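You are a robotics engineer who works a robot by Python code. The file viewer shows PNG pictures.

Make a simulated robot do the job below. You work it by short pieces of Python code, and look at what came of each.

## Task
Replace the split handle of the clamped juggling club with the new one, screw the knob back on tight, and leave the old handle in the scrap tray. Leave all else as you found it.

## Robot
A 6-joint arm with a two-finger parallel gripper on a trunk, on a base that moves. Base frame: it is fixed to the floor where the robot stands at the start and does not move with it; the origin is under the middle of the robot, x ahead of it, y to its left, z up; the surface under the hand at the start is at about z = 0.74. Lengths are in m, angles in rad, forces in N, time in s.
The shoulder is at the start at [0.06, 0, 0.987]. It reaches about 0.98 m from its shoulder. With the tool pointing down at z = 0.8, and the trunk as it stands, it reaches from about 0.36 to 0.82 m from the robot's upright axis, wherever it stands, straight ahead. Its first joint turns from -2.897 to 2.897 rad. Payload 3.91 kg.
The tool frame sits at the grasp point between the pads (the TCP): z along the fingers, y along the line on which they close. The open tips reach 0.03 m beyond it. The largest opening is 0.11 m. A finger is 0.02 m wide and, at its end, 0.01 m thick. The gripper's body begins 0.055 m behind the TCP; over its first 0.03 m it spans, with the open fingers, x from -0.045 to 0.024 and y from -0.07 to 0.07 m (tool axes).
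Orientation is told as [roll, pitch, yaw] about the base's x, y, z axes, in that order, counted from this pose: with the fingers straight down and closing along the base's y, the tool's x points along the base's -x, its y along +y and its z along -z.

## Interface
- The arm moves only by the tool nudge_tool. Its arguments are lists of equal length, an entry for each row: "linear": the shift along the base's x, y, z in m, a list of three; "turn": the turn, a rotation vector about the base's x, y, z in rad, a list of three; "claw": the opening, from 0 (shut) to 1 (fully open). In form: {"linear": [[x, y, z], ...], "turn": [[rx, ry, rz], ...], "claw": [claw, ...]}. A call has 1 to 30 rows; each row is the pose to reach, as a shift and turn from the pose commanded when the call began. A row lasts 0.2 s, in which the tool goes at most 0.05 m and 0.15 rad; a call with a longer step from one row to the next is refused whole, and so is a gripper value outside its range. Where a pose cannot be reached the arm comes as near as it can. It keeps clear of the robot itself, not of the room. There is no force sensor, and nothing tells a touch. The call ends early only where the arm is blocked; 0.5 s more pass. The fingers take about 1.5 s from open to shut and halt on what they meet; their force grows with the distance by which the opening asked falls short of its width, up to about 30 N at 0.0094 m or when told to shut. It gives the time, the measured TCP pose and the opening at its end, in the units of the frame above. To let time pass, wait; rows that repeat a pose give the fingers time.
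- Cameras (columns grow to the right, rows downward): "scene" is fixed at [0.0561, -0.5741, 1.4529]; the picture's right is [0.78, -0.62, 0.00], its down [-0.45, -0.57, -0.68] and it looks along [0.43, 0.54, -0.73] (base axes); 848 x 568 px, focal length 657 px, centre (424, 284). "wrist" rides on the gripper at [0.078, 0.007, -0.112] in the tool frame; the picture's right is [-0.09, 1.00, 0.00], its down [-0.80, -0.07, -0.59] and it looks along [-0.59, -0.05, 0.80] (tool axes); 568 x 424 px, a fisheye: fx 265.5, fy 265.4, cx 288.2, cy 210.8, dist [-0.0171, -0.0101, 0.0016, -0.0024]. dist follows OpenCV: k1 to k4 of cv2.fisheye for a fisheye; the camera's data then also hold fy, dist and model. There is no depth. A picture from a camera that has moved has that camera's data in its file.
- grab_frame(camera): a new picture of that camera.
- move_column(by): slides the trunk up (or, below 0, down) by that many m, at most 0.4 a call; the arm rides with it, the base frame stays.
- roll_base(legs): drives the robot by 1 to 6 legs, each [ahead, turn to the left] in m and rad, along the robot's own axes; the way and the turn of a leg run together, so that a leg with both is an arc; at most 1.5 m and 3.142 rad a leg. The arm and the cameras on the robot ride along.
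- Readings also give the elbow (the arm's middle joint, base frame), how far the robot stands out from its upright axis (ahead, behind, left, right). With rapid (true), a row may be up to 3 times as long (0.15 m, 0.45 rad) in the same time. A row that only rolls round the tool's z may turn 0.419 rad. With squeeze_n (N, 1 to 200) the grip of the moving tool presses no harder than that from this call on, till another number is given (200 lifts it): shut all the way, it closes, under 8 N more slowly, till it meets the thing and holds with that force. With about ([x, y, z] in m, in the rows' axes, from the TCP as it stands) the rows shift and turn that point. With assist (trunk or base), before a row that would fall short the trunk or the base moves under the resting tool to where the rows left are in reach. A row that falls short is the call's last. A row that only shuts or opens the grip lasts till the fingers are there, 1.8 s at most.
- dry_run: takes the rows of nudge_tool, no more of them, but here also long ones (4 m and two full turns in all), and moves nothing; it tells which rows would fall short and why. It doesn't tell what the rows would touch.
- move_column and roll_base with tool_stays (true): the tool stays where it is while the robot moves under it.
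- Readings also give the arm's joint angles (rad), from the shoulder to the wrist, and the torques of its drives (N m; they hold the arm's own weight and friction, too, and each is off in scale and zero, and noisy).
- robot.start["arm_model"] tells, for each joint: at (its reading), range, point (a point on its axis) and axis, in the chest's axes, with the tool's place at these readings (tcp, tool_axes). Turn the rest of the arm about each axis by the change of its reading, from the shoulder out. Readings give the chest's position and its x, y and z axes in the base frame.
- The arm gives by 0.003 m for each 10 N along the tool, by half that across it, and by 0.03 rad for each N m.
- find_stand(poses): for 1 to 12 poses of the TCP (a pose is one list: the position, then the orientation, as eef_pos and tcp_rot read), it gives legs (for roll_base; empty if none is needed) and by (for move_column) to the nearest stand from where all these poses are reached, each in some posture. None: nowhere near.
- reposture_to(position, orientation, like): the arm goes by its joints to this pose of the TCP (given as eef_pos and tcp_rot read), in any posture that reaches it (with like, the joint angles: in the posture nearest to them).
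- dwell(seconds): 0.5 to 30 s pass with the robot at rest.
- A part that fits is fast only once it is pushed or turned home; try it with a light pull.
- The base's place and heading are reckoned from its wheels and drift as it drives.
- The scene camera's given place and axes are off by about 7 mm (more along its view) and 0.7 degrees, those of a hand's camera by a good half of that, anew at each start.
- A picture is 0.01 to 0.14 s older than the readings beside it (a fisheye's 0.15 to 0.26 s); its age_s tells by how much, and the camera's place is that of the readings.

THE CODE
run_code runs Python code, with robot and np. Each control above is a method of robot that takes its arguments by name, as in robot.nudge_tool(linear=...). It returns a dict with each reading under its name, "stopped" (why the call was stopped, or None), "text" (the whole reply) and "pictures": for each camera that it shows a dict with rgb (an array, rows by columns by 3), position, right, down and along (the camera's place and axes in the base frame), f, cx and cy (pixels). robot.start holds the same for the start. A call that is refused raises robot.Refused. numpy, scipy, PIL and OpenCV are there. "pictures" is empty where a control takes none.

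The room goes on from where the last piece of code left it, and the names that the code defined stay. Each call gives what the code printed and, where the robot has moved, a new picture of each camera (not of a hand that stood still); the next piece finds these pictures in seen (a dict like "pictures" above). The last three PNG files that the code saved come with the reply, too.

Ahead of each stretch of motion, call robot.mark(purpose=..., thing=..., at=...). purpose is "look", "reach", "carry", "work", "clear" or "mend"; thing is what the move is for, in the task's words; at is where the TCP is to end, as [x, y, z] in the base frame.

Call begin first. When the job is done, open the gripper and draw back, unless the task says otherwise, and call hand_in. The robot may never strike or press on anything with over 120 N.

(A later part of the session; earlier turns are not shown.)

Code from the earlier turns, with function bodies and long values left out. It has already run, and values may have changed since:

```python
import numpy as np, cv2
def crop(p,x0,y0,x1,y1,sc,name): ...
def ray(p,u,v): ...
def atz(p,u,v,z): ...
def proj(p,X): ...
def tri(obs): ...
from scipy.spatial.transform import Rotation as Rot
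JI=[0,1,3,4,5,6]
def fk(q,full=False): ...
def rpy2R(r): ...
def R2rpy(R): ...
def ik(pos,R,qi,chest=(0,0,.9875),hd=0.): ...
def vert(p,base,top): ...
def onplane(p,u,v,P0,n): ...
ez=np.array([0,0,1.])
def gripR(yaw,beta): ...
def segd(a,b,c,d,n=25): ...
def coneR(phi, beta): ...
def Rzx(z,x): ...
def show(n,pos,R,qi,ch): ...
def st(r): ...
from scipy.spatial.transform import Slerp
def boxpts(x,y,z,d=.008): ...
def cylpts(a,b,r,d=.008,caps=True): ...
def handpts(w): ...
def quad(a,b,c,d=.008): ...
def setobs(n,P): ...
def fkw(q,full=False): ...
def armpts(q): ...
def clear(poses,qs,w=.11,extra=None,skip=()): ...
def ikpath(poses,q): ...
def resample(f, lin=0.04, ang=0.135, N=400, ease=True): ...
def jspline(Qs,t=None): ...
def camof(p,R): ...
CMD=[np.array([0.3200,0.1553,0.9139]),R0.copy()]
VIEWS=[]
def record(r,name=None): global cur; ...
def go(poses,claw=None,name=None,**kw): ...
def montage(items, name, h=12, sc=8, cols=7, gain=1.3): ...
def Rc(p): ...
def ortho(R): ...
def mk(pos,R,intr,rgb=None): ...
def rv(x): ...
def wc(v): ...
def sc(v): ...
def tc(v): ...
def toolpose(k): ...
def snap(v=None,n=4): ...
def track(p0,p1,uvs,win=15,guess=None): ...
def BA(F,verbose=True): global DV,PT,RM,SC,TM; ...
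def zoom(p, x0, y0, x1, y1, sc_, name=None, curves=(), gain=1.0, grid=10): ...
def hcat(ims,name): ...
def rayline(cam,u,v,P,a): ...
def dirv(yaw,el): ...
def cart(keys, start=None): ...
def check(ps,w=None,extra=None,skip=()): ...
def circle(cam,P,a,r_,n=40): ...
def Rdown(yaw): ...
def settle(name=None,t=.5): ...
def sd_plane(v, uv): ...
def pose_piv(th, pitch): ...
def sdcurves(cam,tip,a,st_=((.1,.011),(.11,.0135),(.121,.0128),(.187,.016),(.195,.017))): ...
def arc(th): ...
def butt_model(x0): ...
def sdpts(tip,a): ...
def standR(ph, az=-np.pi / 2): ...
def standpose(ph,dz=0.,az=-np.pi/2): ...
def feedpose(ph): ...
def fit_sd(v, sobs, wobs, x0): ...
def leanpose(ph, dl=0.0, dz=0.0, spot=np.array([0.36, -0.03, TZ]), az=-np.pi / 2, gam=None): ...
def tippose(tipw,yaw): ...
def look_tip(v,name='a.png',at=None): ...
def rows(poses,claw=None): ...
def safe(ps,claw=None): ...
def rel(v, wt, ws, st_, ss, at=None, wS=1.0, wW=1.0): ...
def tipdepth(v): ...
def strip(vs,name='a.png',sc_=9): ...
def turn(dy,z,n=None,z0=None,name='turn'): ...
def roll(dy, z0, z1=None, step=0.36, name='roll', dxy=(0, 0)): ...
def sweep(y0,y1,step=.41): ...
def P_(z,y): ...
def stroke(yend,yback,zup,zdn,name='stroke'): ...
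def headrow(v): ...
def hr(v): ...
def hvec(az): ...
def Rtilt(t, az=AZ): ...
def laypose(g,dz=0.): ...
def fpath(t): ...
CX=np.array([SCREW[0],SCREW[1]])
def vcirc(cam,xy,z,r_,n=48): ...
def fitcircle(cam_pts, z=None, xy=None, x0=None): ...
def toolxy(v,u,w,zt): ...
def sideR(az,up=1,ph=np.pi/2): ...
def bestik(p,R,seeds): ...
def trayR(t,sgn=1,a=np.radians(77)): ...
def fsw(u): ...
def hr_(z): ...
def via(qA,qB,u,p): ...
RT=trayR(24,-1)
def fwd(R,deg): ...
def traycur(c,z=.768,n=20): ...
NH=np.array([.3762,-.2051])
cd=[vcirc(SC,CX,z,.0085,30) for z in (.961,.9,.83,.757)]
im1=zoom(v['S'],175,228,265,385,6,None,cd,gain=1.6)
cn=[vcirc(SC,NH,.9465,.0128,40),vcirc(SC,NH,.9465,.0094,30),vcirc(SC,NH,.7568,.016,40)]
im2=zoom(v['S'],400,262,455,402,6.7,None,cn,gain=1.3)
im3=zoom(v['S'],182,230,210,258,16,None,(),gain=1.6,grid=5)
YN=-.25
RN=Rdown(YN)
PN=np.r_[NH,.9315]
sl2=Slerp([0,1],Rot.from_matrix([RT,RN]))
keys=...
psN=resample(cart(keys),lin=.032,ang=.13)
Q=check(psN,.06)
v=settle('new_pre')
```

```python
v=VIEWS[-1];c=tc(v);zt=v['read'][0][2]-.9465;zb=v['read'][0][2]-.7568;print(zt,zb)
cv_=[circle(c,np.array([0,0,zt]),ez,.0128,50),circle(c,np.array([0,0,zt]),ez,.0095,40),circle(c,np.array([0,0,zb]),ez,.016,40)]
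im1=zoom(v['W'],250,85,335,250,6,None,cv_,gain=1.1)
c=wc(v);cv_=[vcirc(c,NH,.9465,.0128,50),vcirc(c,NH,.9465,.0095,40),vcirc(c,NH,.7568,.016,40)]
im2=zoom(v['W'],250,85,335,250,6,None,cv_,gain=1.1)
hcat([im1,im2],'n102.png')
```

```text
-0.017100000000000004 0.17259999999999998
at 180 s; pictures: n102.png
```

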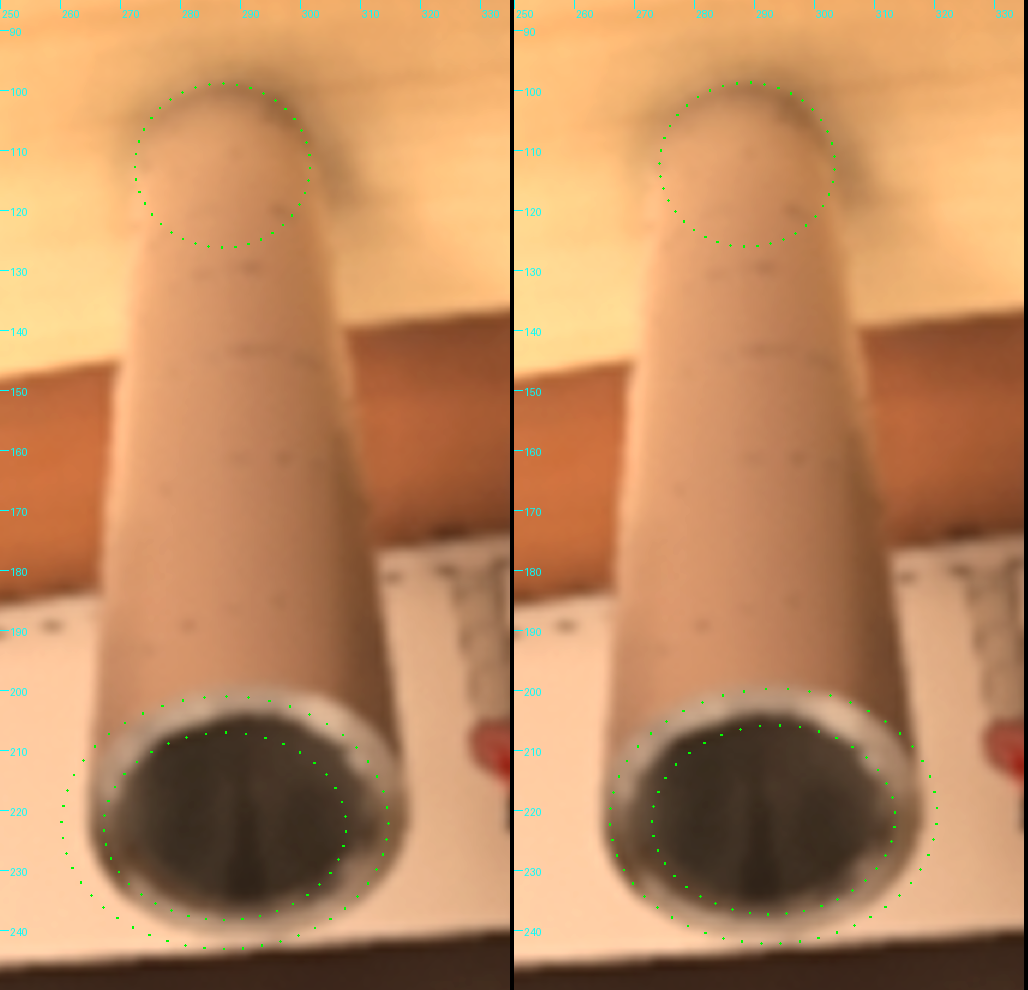

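```python
PN2=PN+RN@np.array([.0005,.0017,0])
v=go([(PN2,RN),(PN2,RN),(PN2,RN)],claw=[.42,.33,0.],name='new_grip',squeeze_n=25);v=settle('new_grip')
```

```text
#103 new_grip t 182.4 stop None cmd [ 0.376 -0.203  0.931] err mm [-0.2 -1.  -2. ] mrad [2.4 1.4 5. ] w 0.0266 q [0.407, 0.515, 0.0, 1.826, 0.002, 0.805, -0.161] tau [0.33, -14.04, 0.3, -6.37, 0.13, 0.01, -0.03] chz 1.0375
#104 new_grip t 182.9 stop None cmd [ 0.376 -0.203  0.931] err mm [-0.1 -1.2 -2. ] mrad [4.4 1.  3. ] w 0.0266 q [0.407, 0.515, 0.0, 1.826, 0.003, 0.805, -0.162] tau [-0.2, -14.24, 0.38, -5.7, 0.03, 0.04, 0.03] chz 1.0375
at 183 s; pictures: scene, wrist
```

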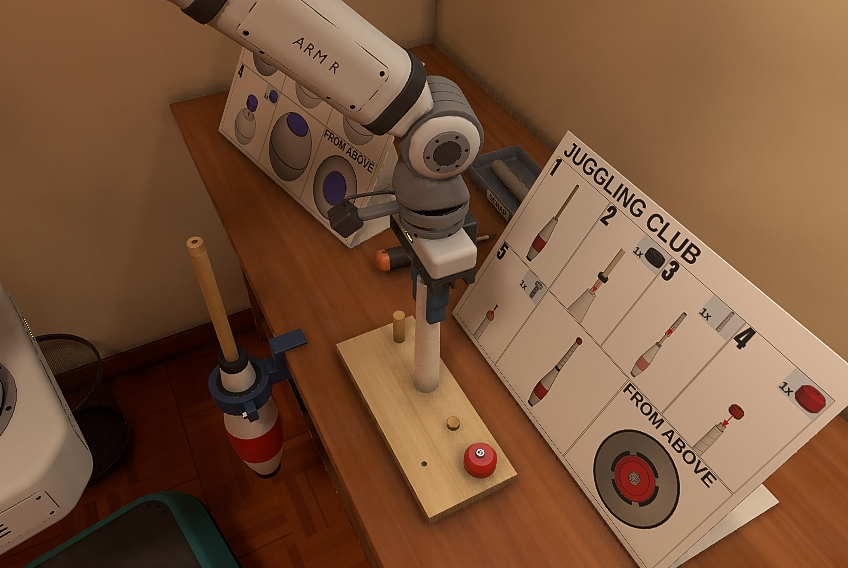

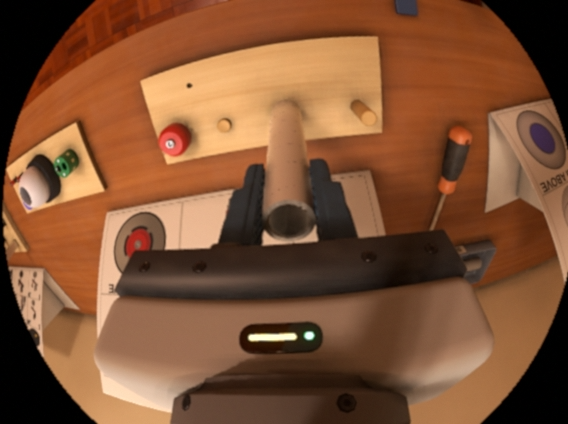

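```python
v=VIEWS[-1];c=tc(v);zt=v['read'][0][2]-.9465;zb=v['read'][0][2]-.7568;print(zt,zb)
cv_=[circle(c,np.array([0,0,zt]),ez,.0124,50),circle(c,np.array([0,0,zb]),ez,.016,40)]
im1=zoom(v['W'],250,85,335,250,6,None,cv_,gain=1.1)
im2=zoom(v['S'],400,262,455,402,7,None,[vcirc(SC,NH,.7568,.016,40)],gain=1.3)
im3=zoom(VIEWS[102]['S'],400,262,455,402,7,None,[vcirc(SC,NH,.7568,.016,40)],gain=1.3)
hcat([im1,im2,im3],'n104.png')
```

```text
-0.017000000000000015 0.17269999999999996
at 183 s; pictures: n104.png
```

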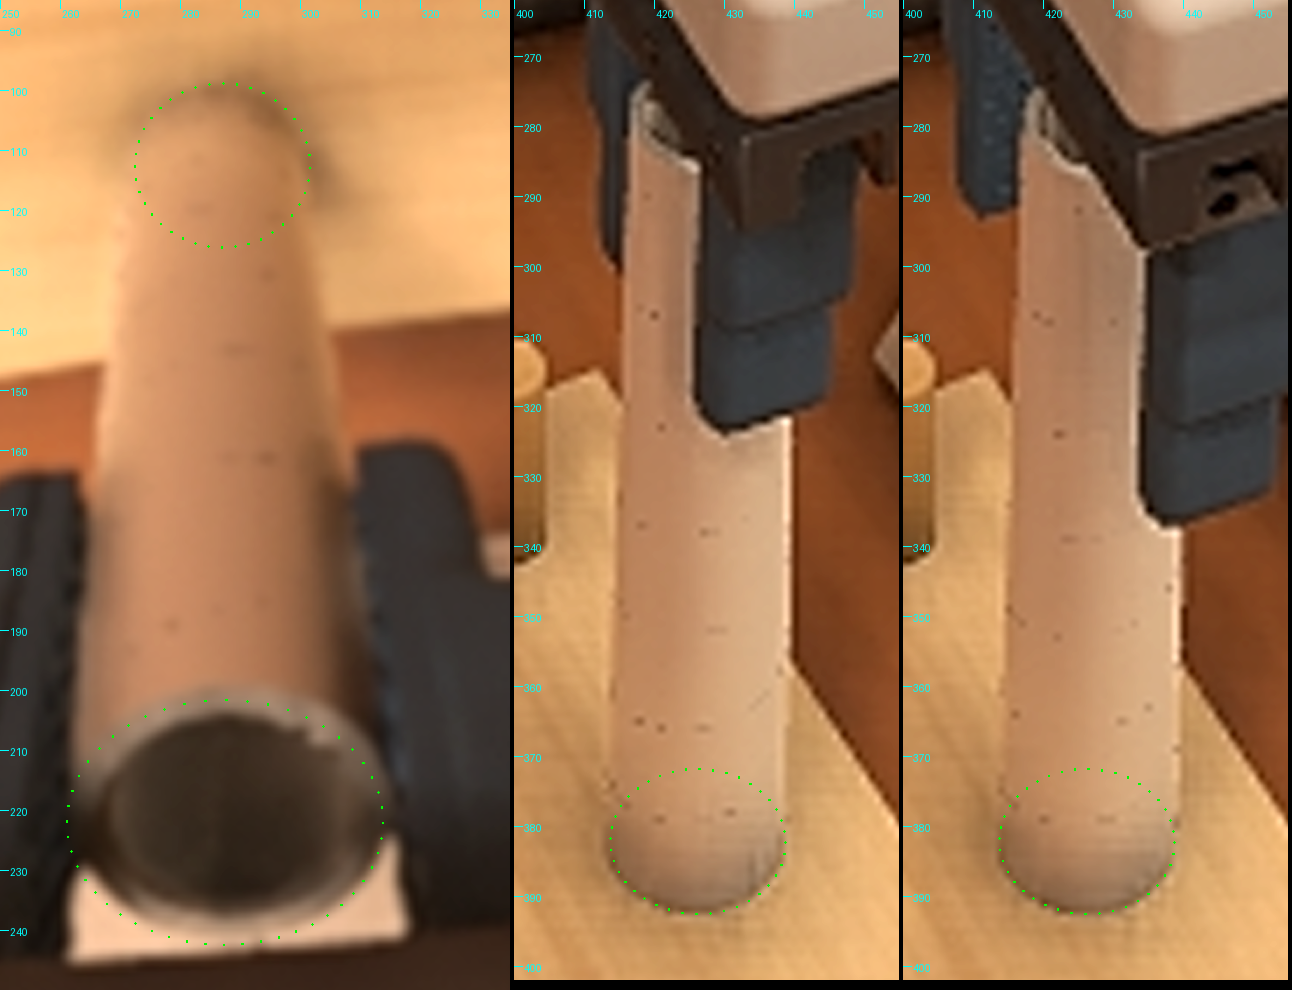

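```python
HB=np.array([.0003,-.0006,.1735])
NEWP=cylpts([0,0,-.017],[0,0,.1735],.016,.005)
PD=np.r_[CX,.9595+.012]-RN@HB
ps1=[(PN2+ez*d,RN) for d in (.003,.012,.03,.052,.075)]
keys=[(PN2+[-.012,.013,.125],RN),(np.r_[(PN2[:2]+PD[:2])/2,1.135],RN),(PD+[.012,-.013,.012],RN),(PD,RN)]
ps2=resample(cart(keys,ps1[-1]),lin=.03)
ps=ps1+ps2
check(ps,.027,NEWP,skip=('new',));safe(ps);print(np.array([p for p,R in ps]))
robot.mark(purpose='carry',thing='new handle',at=[float(CX[0]),float(CX[1]),.7567+.1735])
v=go(ps,name='new_over');v=settle('new_over')
```

```text
rows 17 ikerr 0.0 qmin [ 0.05 -0.24  0.    1.75 -0.    0.81 -0.15] qmax [ 0.4   0.51  0.    2.14 -0.    1.26  0.2 ] maxstep [0.06 0.07 0.   0.05 0.   0.05 0.06]
{('hand', 'board'): (0.005, 0), ('hand', 'cardA'): (0.079, 0), ('hand', 'table'): (0.022, 0), ('hand', 'knob'): (0.098, 2), ('hand', 'club'): (0.011, 16)}
every row is in reach
[[ 0.376 -0.203  0.934]
 [ 0.376 -0.203  0.944]
 [ 0.376 -0.203  0.962]
 [ 0.376 -0.203  0.984]
 [ 0.376 -0.203  1.006]
 [ 0.374 -0.201  1.021]
 [ 0.367 -0.193  1.049]
 [ 0.355 -0.181  1.073]
 [ 0.34  -0.165  1.093]
 [ 0.324 -0.147  1.11 ]
 [ 0.306 -0.128  1.124]
 [ 0.287 -0.107  1.136]
 [ 0.267 -0.086  1.144]
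 [ 0.248 -0.065  1.15 ]
 [ 0.228 -0.044  1.155]
 [ 0.208 -0.022  1.155]
 [ 0.2   -0.014  1.145]]
#105 new_over t 186.7 stop None cmd [ 0.2   -0.014  1.145] err mm [-0.6  0.  -3.1] mrad [2.4 1.4 3. ] w 0.0266 q [0.054, -0.243, 0.0, 2.15, 0.003, 1.237, 0.192] tau [-0.01, -4.06, 0.57, -7.4, 0.17, -0.01, -0.02] chz 1.0375
#106 new_over t 187.2 stop None cmd [ 0.2   -0.014  1.145] err mm [-0.4 -0.3 -3. ] mrad [2.4 1.4 3. ] w 0.0266 q [0.056, -0.243, 0.0, 2.15, 0.003, 1.237, 0.19] tau [-0.29, -3.63, 0.05, -7.48, 0.01, 0.1, 0.03] chz 1.0375
at 187 s; pictures: scene, wrist
```

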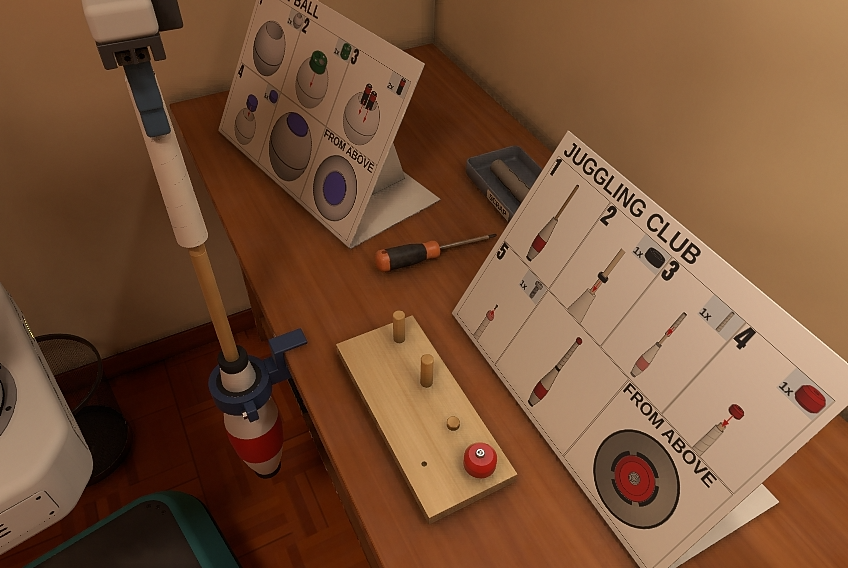

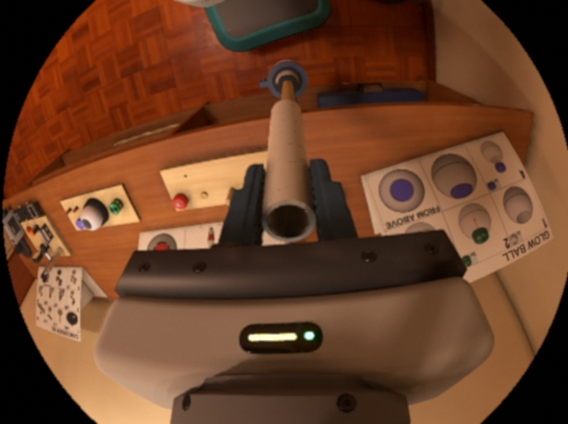

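```python
v=snap(VIEWS[-1],10);p,R=v['read'];B=p+R@HB;print(B)
im1=zoom(v['S'],165,205,225,285,11,None,[vcirc(SC,B[:2],B[2],.016,40),vcirc(SC,CX,.9595,.0085,30)],gain=1.5,grid=5)
c=wc(v)
im2=zoom(v['W'],260,55,315,135,11,None,[vcirc(c,B[:2],B[2],.016,40),vcirc(c,CX,.9595,.0085,30),vcirc(c,CX,.88,.009,20),vcirc(c,CX,.7567,.009,20)],gain=1.2,grid=5)
hcat([im1,im2],'n106.png')
hcat([zoom(VIEWS[95]['S'],455,130,565,235,6,gain=1.5),zoom(v['S'],455,130,565,235,6,gain=1.5)],'t106.png')
```

```text
[ 0.199 -0.014  0.969]
at 187 s; pictures: n106.png, t106.png
```

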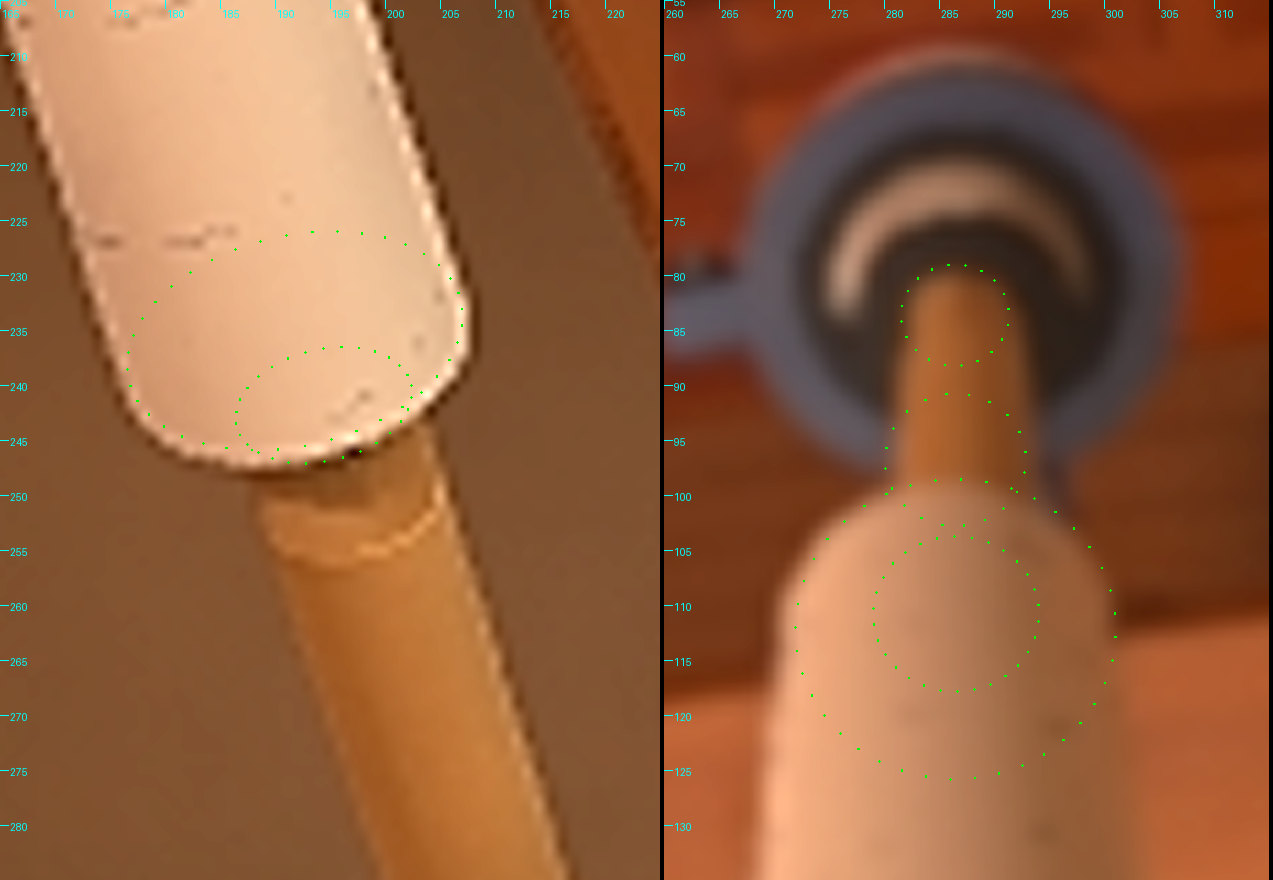

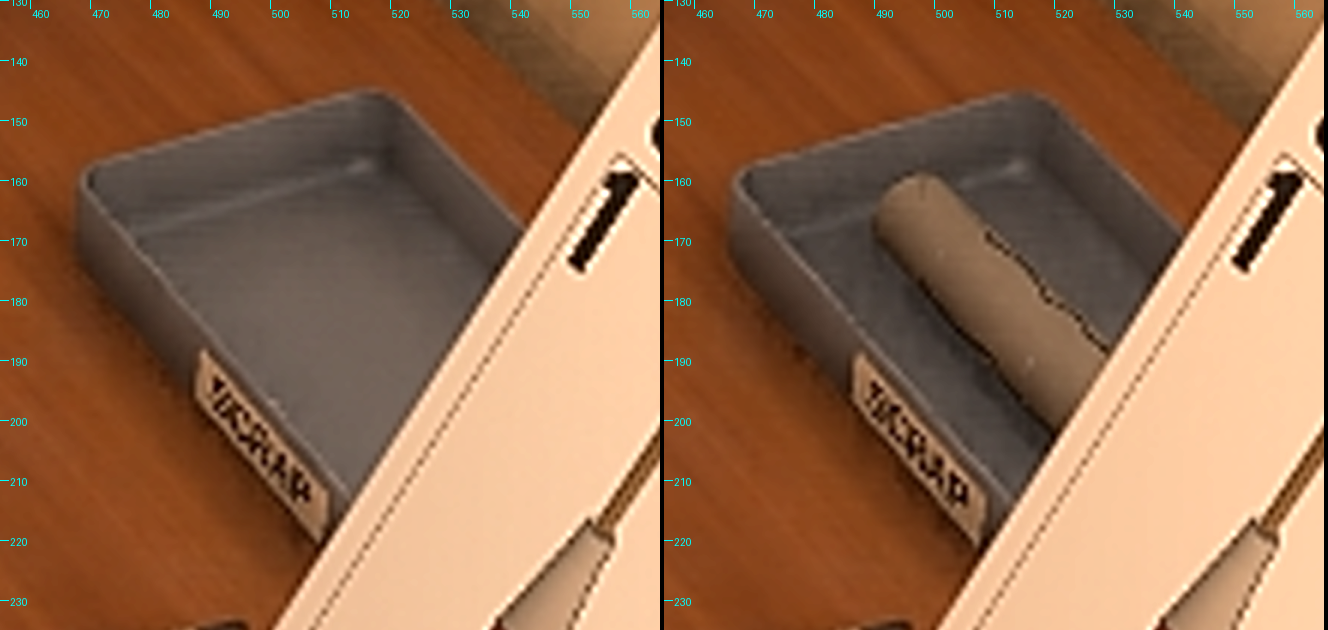

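```python
from scipy.ndimage import map_coordinates
def edge_at(img,p,n,h=3.,ch=None):
    # sub-pixel edge along direction n near pixel p: halfway crossing of the colour change
    ts=np.arange(-h,h+.01,.1);P=np.array(p)[None]+ts[:,None]*np.array(n)[None]
    pr=np.array([map_coordinates(img[...,k].astype(float),[P[:,1],P[:,0]],order=3,prefilter=True) for k in range(3)]).T
    g=np.linalg.norm(np.gradient(pr,axis=0),axis=1);i=int(np.argmax(g[3:-3]))+3
    m=(np.abs(ts-ts[i])<1.2)&(g>.5*g[i]);return np.array(p)+np.array(n)*(ts[m]@g[m]/g[m].sum()),g[i]*10
def sil(cam,P,a,r_,h=3.):
    # lateral offset (m) and radius of a cylinder from its two silhouette edges near axis point P
    o=np.array(cam['position']);n=np.cross(P-o,a);n/=np.linalg.norm(n);out=[]
    x0,y0=proj(cam,P).astype(int);x0=max(x0-40,0);y0=max(y0-40,0);img=cam['rgb'][y0:y0+80,x0:x0+80]
    for s_ in (-1,1):
        e=proj(cam,P+s_*r_*n);t_=proj(cam,P+s_*r_*n+a*.001)-e;t_/=np.linalg.norm(t_)
        e2,g=edge_at(img,e-[x0,y0],[t_[1],-t_[0]],h);e2=e2+[x0,y0]
        oo,d=ray(cam,*e2);m=np.cross(d,a);m/=np.linalg.norm(m);m*=np.sign(m@n);out.append(((oo-P)@m,g))
    return (out[0][0]+out[1][0])/2,(out[1][0]-out[0][0])/2,n,out[0][1],out[1][1]
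def align(v,hb=None):
    hb=HB if hb is None else hb
    p,R=v['read'];B=p+R@hb;cS=dict(SC,rgb=v['S']['rgb']);cW=wc(v);res={}
    for nm,cam,zs_h,zs_d in (('S',cS,(.004,.01,.02,.03,.05,.08,.11),(.935,.925,.91,.89,.87,.85,.82)),('W',cW,(.002,.008,.015,.025,.04,.06,.09),(.885,.87,.85,.83,.81,.79,.775))):
        H_=[(z,*sil(cam,np.r_[CX,B[2]+z],ez,.016-z*.0185)) for z in zs_h]
        D_=[(z,*sil(cam,np.r_[CX,z],ez,.009,2.5)) for z in zs_d]
        print(nm,'n',H_[0][3]);print(' handle',[(z,round(o*1000,2),round(r*1000,1)) for z,o,r,n,g1,g2 in H_]);print(' dowel',[(z,round(o*1000,2),round(r*1000,1)) for z,o,r,n,g1,g2 in D_])
align(VIEWS[-1])
```

```text
S n [ 0.973 -0.23   0.   ]
 handle [(0.004, np.float64(-0.71), np.float64(16.5)), (0.01, np.float64(-0.85), np.float64(16.4)), (0.02, np.float64(-0.8), np.float64(16.2)), (0.03, np.float64(-0.56), np.float64(16.0)), (0.05, np.float64(-0.64), np.float64(15.7)), (0.08, np.float64(-0.71), np.float64(15.0)), (0.11, np.float64(-0.48), np.float64(14.5))]
 dowel [(0.935, np.float64(-0.41), np.float64(9.0)), (0.925, np.float64(-0.44), np.float64(9.1)), (0.91, np.float64(-0.37), np.float64(9.0)), (0.89, np.float64(-0.44), np.float64(9.1)), (0.87, np.float64(-0.46), np.float64(9.0)), (0.85, np.float64(-0.53), np.float64(9.0)), (0.82, np.float64(-0.55), np.float64(9.3))]
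W n [-0.329 -0.944  0.   ]
 handle [(0.002, np.float64(1.15), np.float64(16.0)), (0.008, np.float64(0.58), np.float64(16.4)), (0.015, np.float64(0.8), np.float64(16.0)), (0.025, np.float64(0.62), np.float64(16.0)), (0.04, np.float64(0.29), np.float64(15.9)), (0.06, np.float64(0.67), np.float64(14.9)), (0.09, np.float64(0.82), np.float64(14.1))]
 dowel [(0.885, np.float64(-1.24), np.float64(8.9)), (0.87, np.float64(-1.48), np.float64(9.1)), (0.85, np.float64(-1.19), np.float64(9.1)), (0.83, np.float64(-1.1), np.float64(9.4)), (0.81, np.float64(-1.12), np.float64(9.4)), (0.79, np.float64(-1.44), np.float64(9.3)), (0.775, np.float64(-1.55), np.float64(9.2))]
at 187 s; pictures: none, as the robot has not moved
```

```python
PD2=PD+[.0008,.0016,-.004]
v=go([(PD+[.0008,.0016,-.001],RN),(PD2,RN)],name='new_align');v=settle('new_align');v=snap(v,10);align(v)
p,R=v['read'];B=p+R@HB;print(B)
im1=zoom(v['S'],165,205,225,285,11,None,[vcirc(SC,B[:2],B[2],.016,40),vcirc(SC,CX,.9595,.0085,30)],gain=1.5,grid=5)
im2=zoom(v['W'],260,55,315,135,11,None,(),gain=1.2,grid=5)
hcat([im1,im2],'n108.png')
```

```text
#107 new_align t 187.8 stop None cmd [ 0.201 -0.012  1.141] err mm [-0.8 -1.9 -1.2] mrad [2.4 1.4 3. ] w 0.0266 q [0.051, -0.239, 0.0, 2.154, 0.003, 1.229, 0.197] tau [-0.74, -4.08, 0.64, -7.67, 0.08, 0.05, 0.1] chz 1.0375
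#108 new_align t 188.3 stop None cmd [ 0.201 -0.012  1.141] err mm [-0.9 -1.8 -1.1] mrad [2.4 1.4 3. ] w 0.0266 q [0.051, -0.239, 0.0, 2.154, 0.003, 1.229, 0.197] tau [-0.25, -3.89, 0.0, -7.6, 0.05, 0.05, 0.01] chz 1.0375
S n [ 0.973 -0.23   0.   ]
 handle [(0.004, np.float64(-0.67), np.float64(16.4)), (0.01, np.float64(-0.55), np.float64(16.4)), (0.02, np.float64(-0.32), np.float64(16.2)), (0.03, np.float64(-0.47), np.float64(15.9)), (0.05, np.float64(-0.18), np.float64(15.7)), (0.08, np.float64(-0.42), np.float64(15.0)), (0.11, np.float64(-0.22), np.float64(14.5))]
 dowel [(0.935, np.float64(-0.41), np.float64(9.0)), (0.925, np.float64(-0.47), np.float64(9.1)), (0.91, np.float64(-0.39), np.float64(9.0)), (0.89, np.float64(-0.44), np.float64(9.0)), (0.87, np.float64(-0.38), np.float64(8.9)), (0.85, np.float64(-0.55), np.float64(9.0)), (0.82, np.float64(-0.53), np.float64(9.2))]
W n [-0.332 -0.943  0.   ]
 handle [(0.002, np.float64(0.87), np.float64(16.1)), (0.008, np.float64(0.24), np.float64(16.4)), (0.015, np.float64(0.56), np.float64(16.0)), (0.025, np.float64(0.39), np.float64(15.9)), (0.04, np.float64(0.51), np.float64(15.4)), (0.06, np.float64(0.37), np.float64(15.0)), (0.09, np.float64(0.47), np.float64(14.2))]
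 dowel [(0.885, np.float64(0.1), np.float64(9.0)), (0.87, np.float64(0.06), np.float64(9.4)), (0.85, np.float64(0.05), np.float64(9.6)), (0.83, np.float64(0.16), np.float64(9.7)), (0.81, np.float64(0.09), np.float64(9.2)), (0.79, np.float64(0.26), np.float64(9.0)), (0.775, np.float64(0.14), np.float64(9.1))]
[ 0.2   -0.014  0.966]
at 188 s; pictures: scene, wrist, n108.png
```

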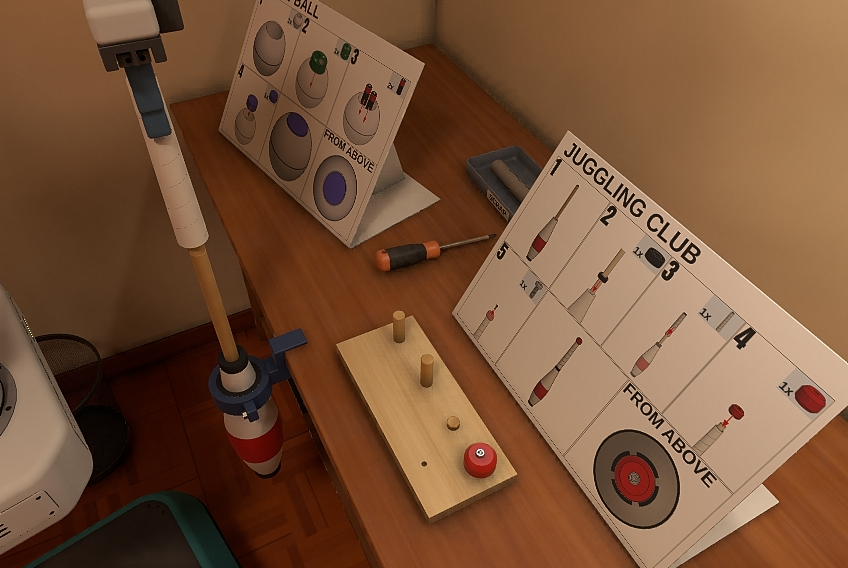

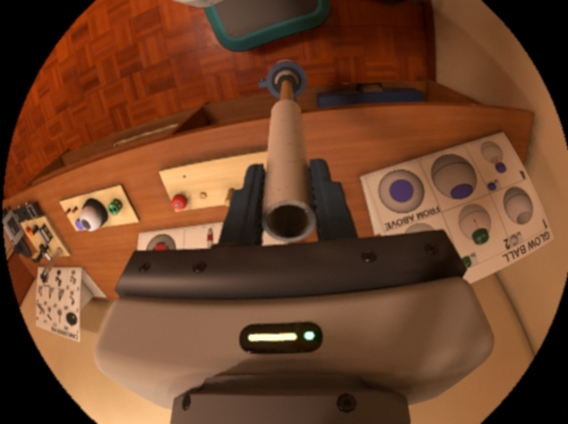

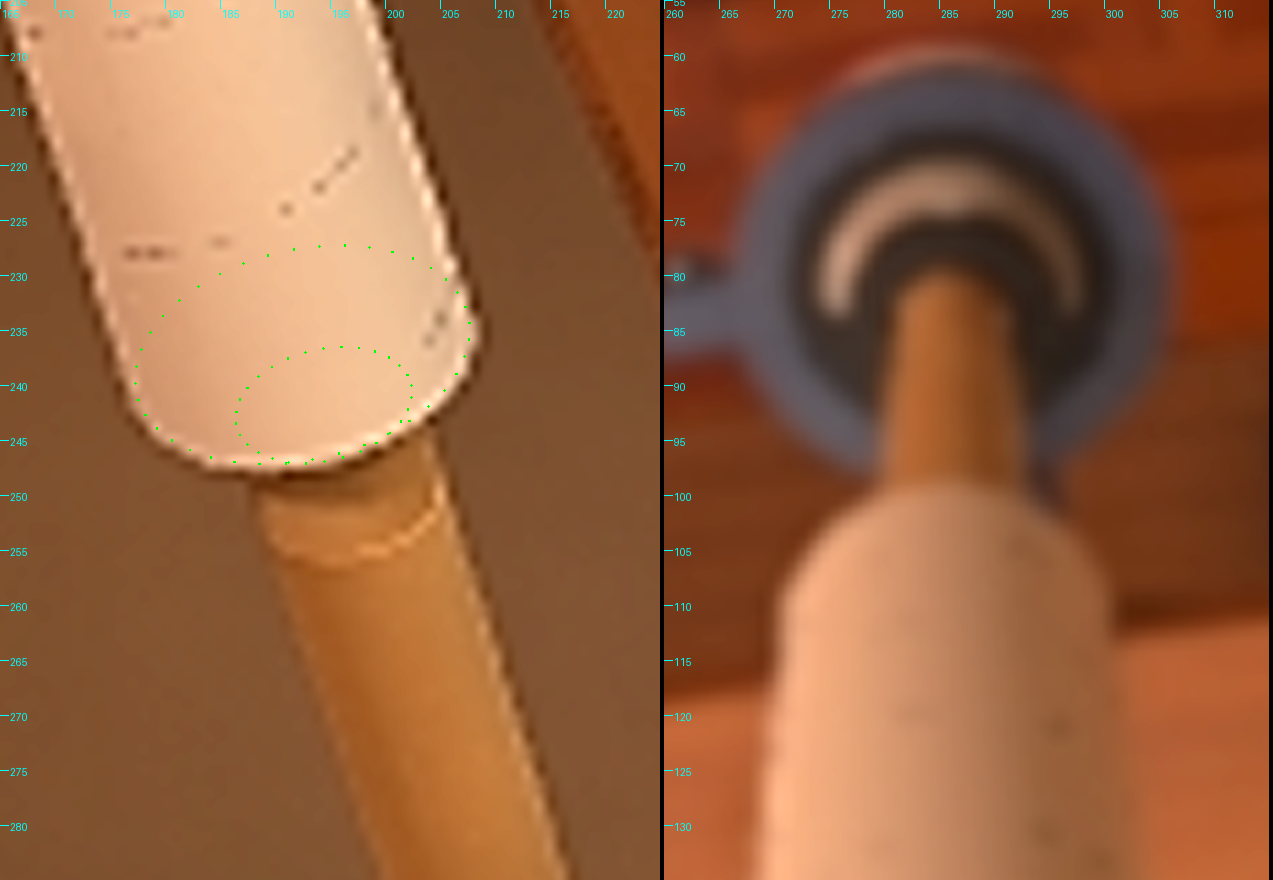

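```python
PD3=PD2+[.0002,.0003,0]
v=go([(PD3-ez*d,RN) for d in (.002,.004,.006,.008,.0095,.011)],name='new_enter');v=settle('new_enter');v=snap(v,8);align(v)
p,R=v['read'];B=p+R@HB;print(B)
im1=zoom(v['S'],165,205,225,285,9,None,[vcirc(SC,B[:2],B[2],.016,40),vcirc(SC,CX,.9595,.0085,30)],gain=1.5,grid=5)
im2=zoom(v['W'],250,85,335,250,4.4,None,(),gain=1.2);im3=zoom(VIEWS[108]['W'],250,85,335,250,4.4,None,(),gain=1.2)
hcat([im1,im2,im3],'n110.png')
```

```text
#109 new_enter t 190.0 stop None cmd [ 0.201 -0.012  1.13 ] err mm [-1.7 -0.1 -1.3] mrad [2.4 1.4 3. ] w 0.0266 q [0.045, -0.23, 0.0, 2.176, 0.002, 1.199, 0.201] tau [0.11, -3.82, 0.71, -7.4, 0.09, 0.0, 0.03] chz 1.0375
#110 new_enter t 190.5 stop None cmd [ 0.201 -0.012  1.13 ] err mm [-1.6 -0.1 -1.6] mrad [2.4 1.4 3. ] w 0.0266 q [0.045, -0.23, 0.0, 2.176, 0.002, 1.197, 0.201] tau [0.17, -4.26, 0.54, -7.62, 0.1, 0.1, 0.03] chz 1.0375
S n [ 0.973 -0.23   0.   ]
 handle [(0.004, np.float64(-0.07), np.float64(16.4)), (0.01, np.float64(-0.04), np.float64(16.5)), (0.02, np.float64(0.01), np.float64(16.3)), (0.03, np.float64(-0.04), np.float64(15.8)), (0.05, np.float64(0.01), np.float64(15.5)), (0.08, np.float64(0.09), np.float64(15.0)), (0.11, np.float64(0.14), np.float64(14.3))]
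 dowel [(0.935, np.float64(-0.39), np.float64(9.0)), (0.925, np.float64(-0.41), np.float64(9.1)), (0.91, np.float64(-0.43), np.float64(9.0)), (0.89, np.float64(-0.43), np.float64(9.0)), (0.87, np.float64(-0.4), np.float64(8.9)), (0.85, np.float64(-0.52), np.float64(9.0)), (0.82, np.float64(-0.55), np.float64(9.3))]
W n [-0.352 -0.936  0.   ]
 handle [(0.002, np.float64(-0.91), np.float64(16.3)), (0.008, np.float64(-1.24), np.float64(16.4)), (0.015, np.float64(-1.24), np.float64(16.3)), (0.025, np.float64(-1.21), np.float64(15.9)), (0.04, np.float64(-0.82), np.float64(15.4)), (0.06, np.float64(-1.25), np.float64(14.9)), (0.09, np.float64(-1.21), np.float64(14.3))]
 dowel [(0.885, np.float64(-0.72), np.float64(9.8)), (0.87, np.float64(-0.28), np.float64(9.5)), (0.85, np.float64(0.21), np.float64(9.4)), (0.83, np.float64(-0.08), np.float64(9.5)), (0.81, np.float64(-0.24), np.float64(9.5)), (0.79, np.float64(-0.28), np.float64(9.6)), (0.775, np.float64(0.16), np.float64(9.3))]
[ 0.199 -0.012  0.955]
at 190 s; pictures: scene, wrist, n110.png
```

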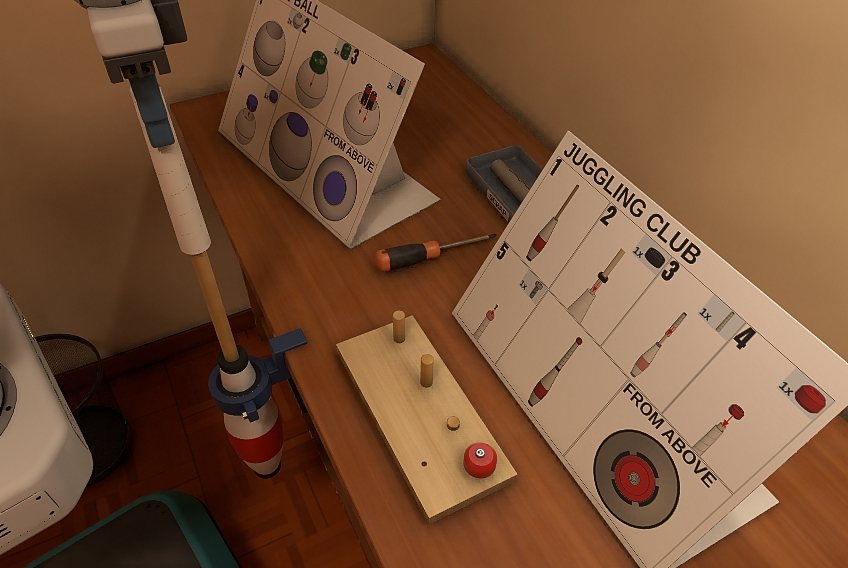

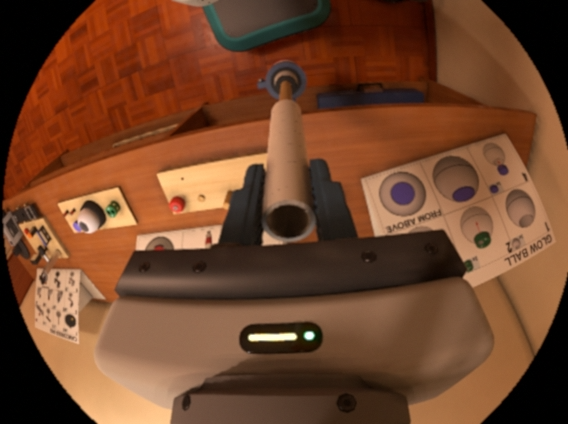

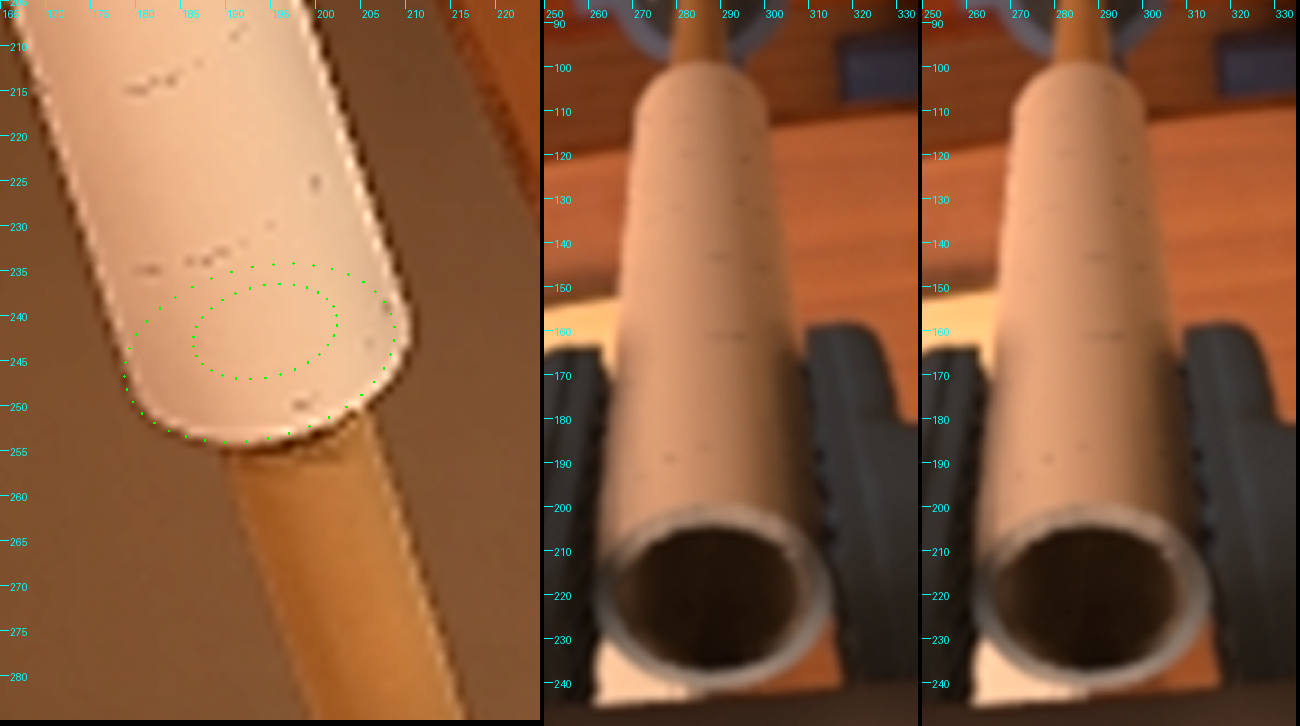

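```python
PD4=CMD[0]+[-.0005,-.0007,0]
robot.mark(purpose='work',thing='new handle',at=[float(PD4[0]),float(PD4[1]),.7567+.1735])
v=go([(PD4-ez*d,RN) for d in (.002,.005,.008,.010,.012,.014,.016)],name='new_shoulder');v=settle('new_shoulder');v=snap(v,6)
p,R=v['read'];B=p+R@HB;print(B)
im1=zoom(v['S'],165,205,225,285,9,None,[vcirc(SC,B[:2],B[2],.016,40),vcirc(SC,CX,.9595,.0085,30)],gain=1.5,grid=5)
im2=zoom(v['W'],250,85,335,250,4.4,None,(),gain=1.2);im3=zoom(VIEWS[108]['W'],250,85,335,250,4.4,None,(),gain=1.2)
hcat([im1,im2,im3],'n112.png')
```

```text
#111 new_shoulder t 192.3 stop None cmd [ 0.201 -0.013  1.114] err mm [-0.3 -0.8 -0.2] mrad [4.4 1.  3. ] w 0.0266 q [0.051, -0.218, 0.0, 2.211, 0.003, 1.15, 0.195] tau [-0.47, -4.32, 0.45, -7.29, 0.01, -0.03, 0.02] chz 1.0375
#112 new_shoulder t 192.8 stop None cmd [ 0.201 -0.013  1.114] err mm [-0.1 -0.7 -0.3] mrad [2.4 1.4 3. ] w 0.0266 q [0.051, -0.218, 0.0, 2.211, 0.003, 1.15, 0.195] tau [-0.18, -4.34, 0.43, -7.51, 0.16, 0.05, 0.0] chz 1.0375
[ 0.2   -0.014  0.94 ]
at 193 s; pictures: scene, wrist, n112.png
```

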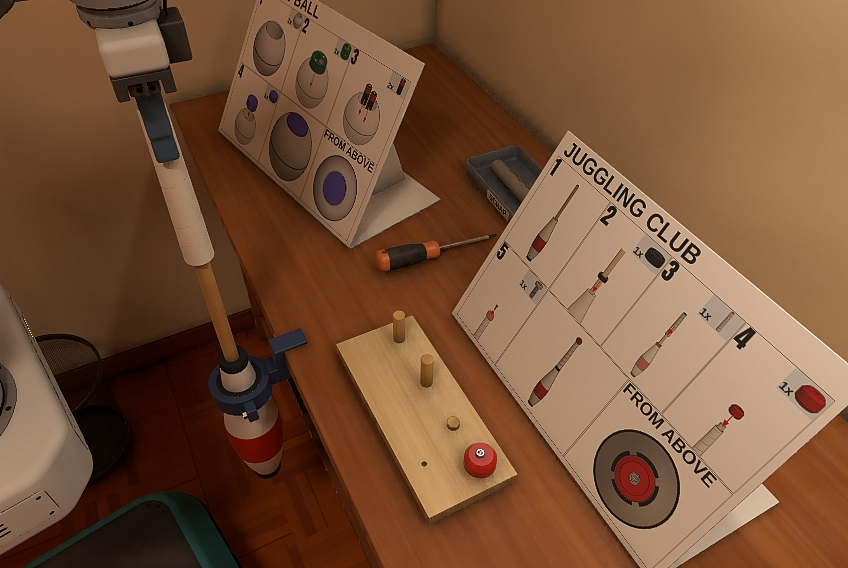

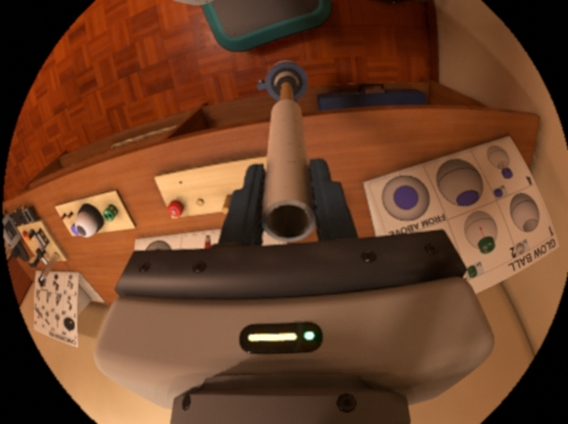

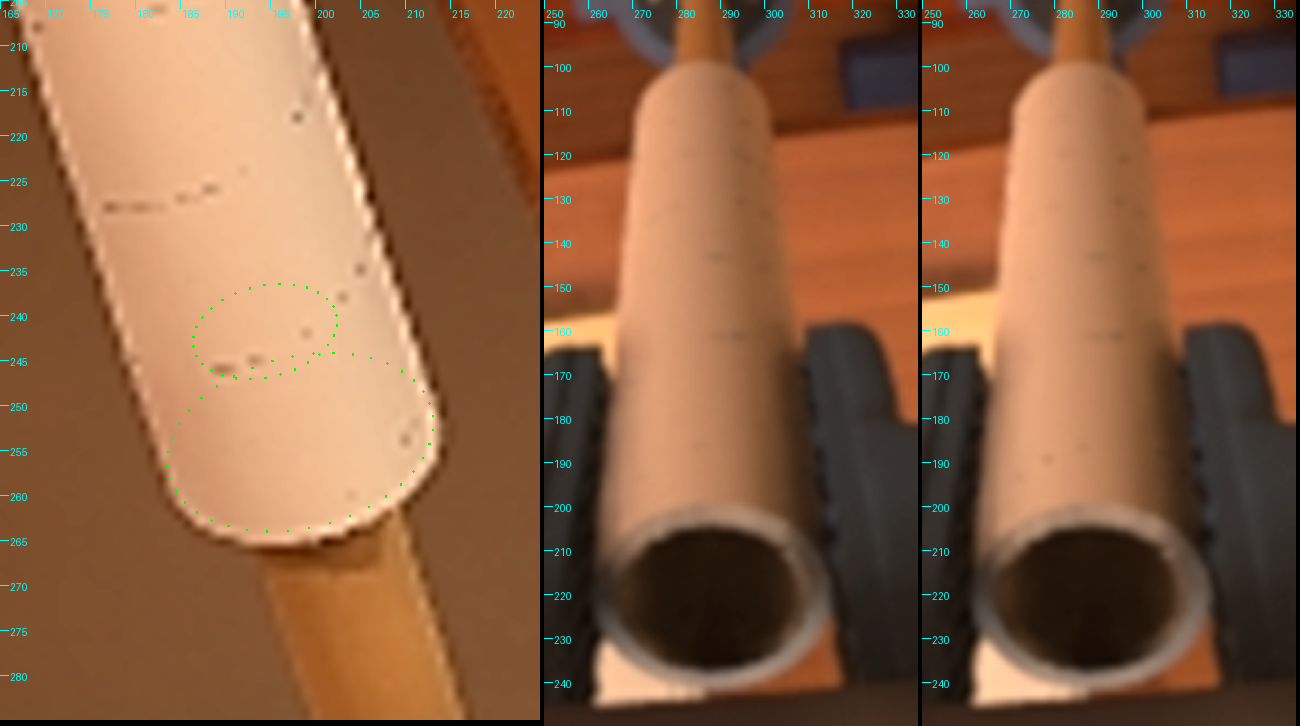

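```python
p0_=CMD[0].copy();PH=np.array([.2003,-.0133,.9302])
ps=resample(lambda u:(p0_+(PH+ez*.008-p0_)*u,RN),lin=.013)+[(PH+ez*d,RN) for d in (.004,.002,.0005)]
check(ps,.027,skip=('new',));safe(ps)
v=go(ps,name='new_down');v=settle('new_down');v=snap(v,6)
im1=zoom(v['S'],205,335,265,395,9,None,(),gain=1.8,grid=5);im0=zoom(VIEWS[86]['S'],205,335,265,395,9,None,(),gain=1.8,grid=5)
im2=zoom(v['W'],250,85,335,250,4.4,None,(),gain=1.2)
hcat([im0,im1,im2],'n114.png')
```

```text
rows 18 ikerr 0.0 qmin [ 0.05 -0.21  0.    2.22 -0.    0.55  0.2 ] qmax [ 0.05  0.1   0.    2.49 -0.    1.13  0.2 ] maxstep [0.01 0.03 0.   0.03 0.   0.04 0.01]
{('hand', 'club'): (0.004, 12)}
every row is in reach
#113 new_down t 196.6 stop None cmd [ 0.2   -0.013  0.931] err mm [-0.9 -0.3 -1.3] mrad [-0.5 -1.9  2. ] w 0.026 q [0.049, 0.098, 0.0, 2.496, 0.0, 0.546, 0.199] tau [-0.69, -7.56, -0.01, -4.5, 0.0, 0.06, 0.07] chz 1.0375
#114 new_down t 197.1 stop None cmd [ 0.2   -0.013  0.931] err mm [-1.  -0.3 -1.1] mrad [-1.  -3.9  2. ] w 0.026 q [0.049, 0.098, 0.0, 2.496, -0.002, 0.546, 0.199] tau [0.1, -6.76, 0.44, -4.75, 0.04, 0.14, 0.09] chz 1.0375
at 197 s; pictures: scene, wrist, n114.png
```

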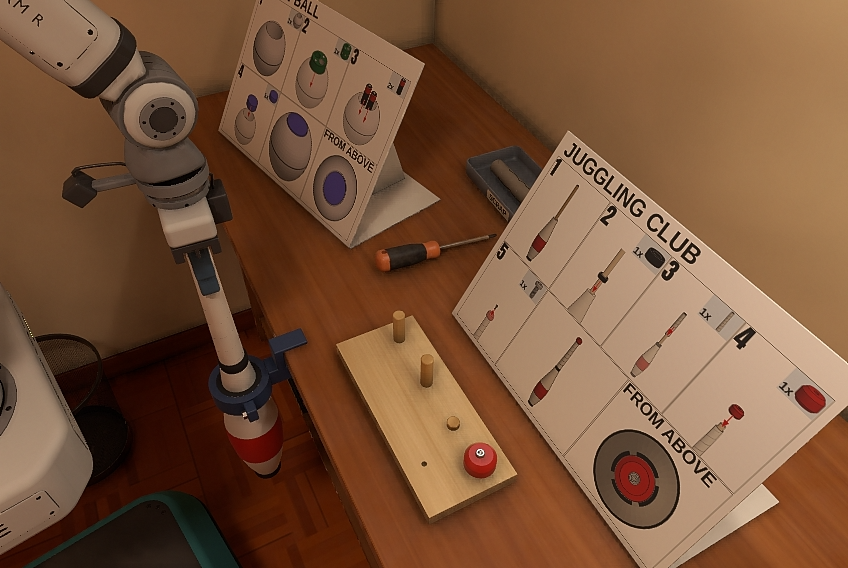

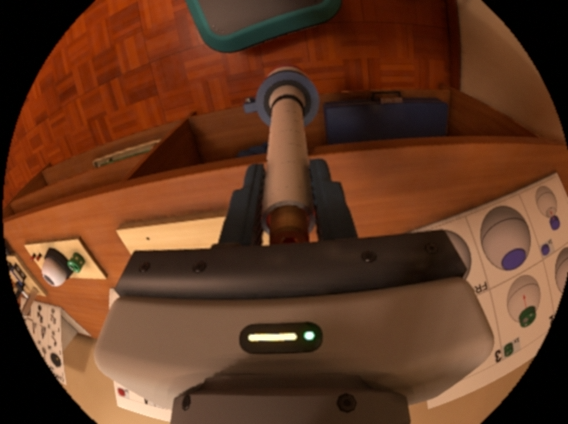

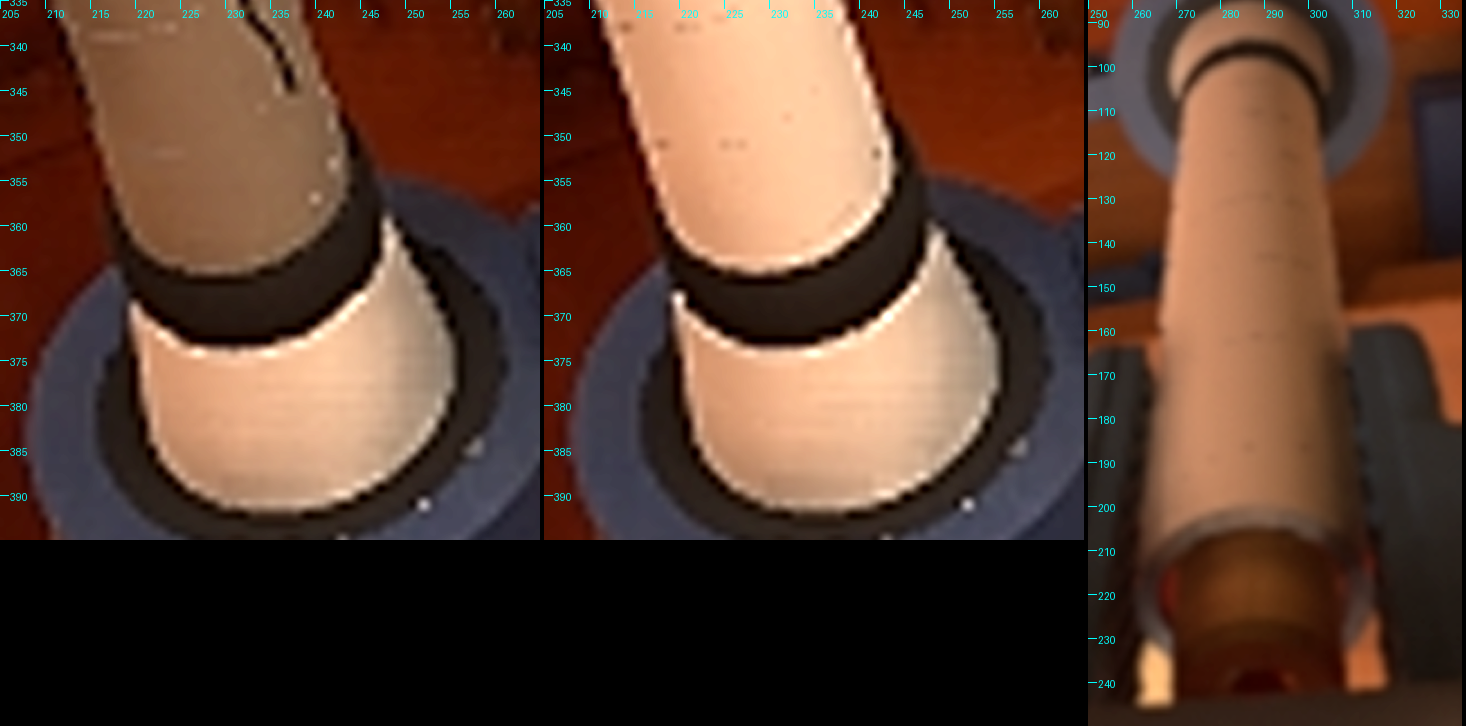

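```python
v=go([(PH-ez*d,RN) for d in (.001,.003,.005,.006)],name='new_press');v=settle('new_press');v=snap(v,8)
im1=zoom(v['S'],205,335,265,395,9,None,(),gain=1.3,grid=5);im0=zoom(VIEWS[86]['S'],205,335,265,395,9,None,(),gain=1.8,grid=5)
im2=zoom(v['W'],250,85,335,250,4.4,None,(),gain=1.2)
hcat([im0,im1,im2],'n116.png')
for k in (86,114,len(VIEWS)-1):
    img=VIEWS[k]['S']['rgb'][340:390,200:260]
    print(k,[round(edge_at(img,[u_-200,365.5-340],[0,1],3)[0][1]+340,2) for u_ in (226,228,230,232)])
```

```text
#115 new_press t 198.0 stop None cmd [ 0.2   -0.013  0.924] err mm [-0.5 -1.2  4.5] mrad [-0.5 -1.9  2. ] w 0.026 q [0.049, 0.105, 0.0, 2.494, -0.002, 0.539, 0.201] tau [-0.36, -3.85, 0.35, -2.43, 0.16, -0.22, -0.03] chz 1.0372
#116 new_press t 198.5 stop None cmd [ 0.2   -0.013  0.924] err mm [-0.5 -1.2  4.5] mrad [-0.5 -1.9  2. ] w 0.026 q [0.049, 0.105, 0.0, 2.494, -0.002, 0.541, 0.199] tau [-0.12, -4.73, 0.13, -2.37, 0.02, -0.13, -0.01] chz 1.037
86 [np.float64(365.46), np.float64(365.5), np.float64(365.46), np.float64(365.36)]
114 [np.float64(364.69), np.float64(365.41), np.float64(365.12), np.float64(364.7)]
116 [np.float64(365.5), np.float64(365.54), np.float64(365.54), np.float64(365.5)]
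at 199 s; pictures: scene, wrist, n116.png
```

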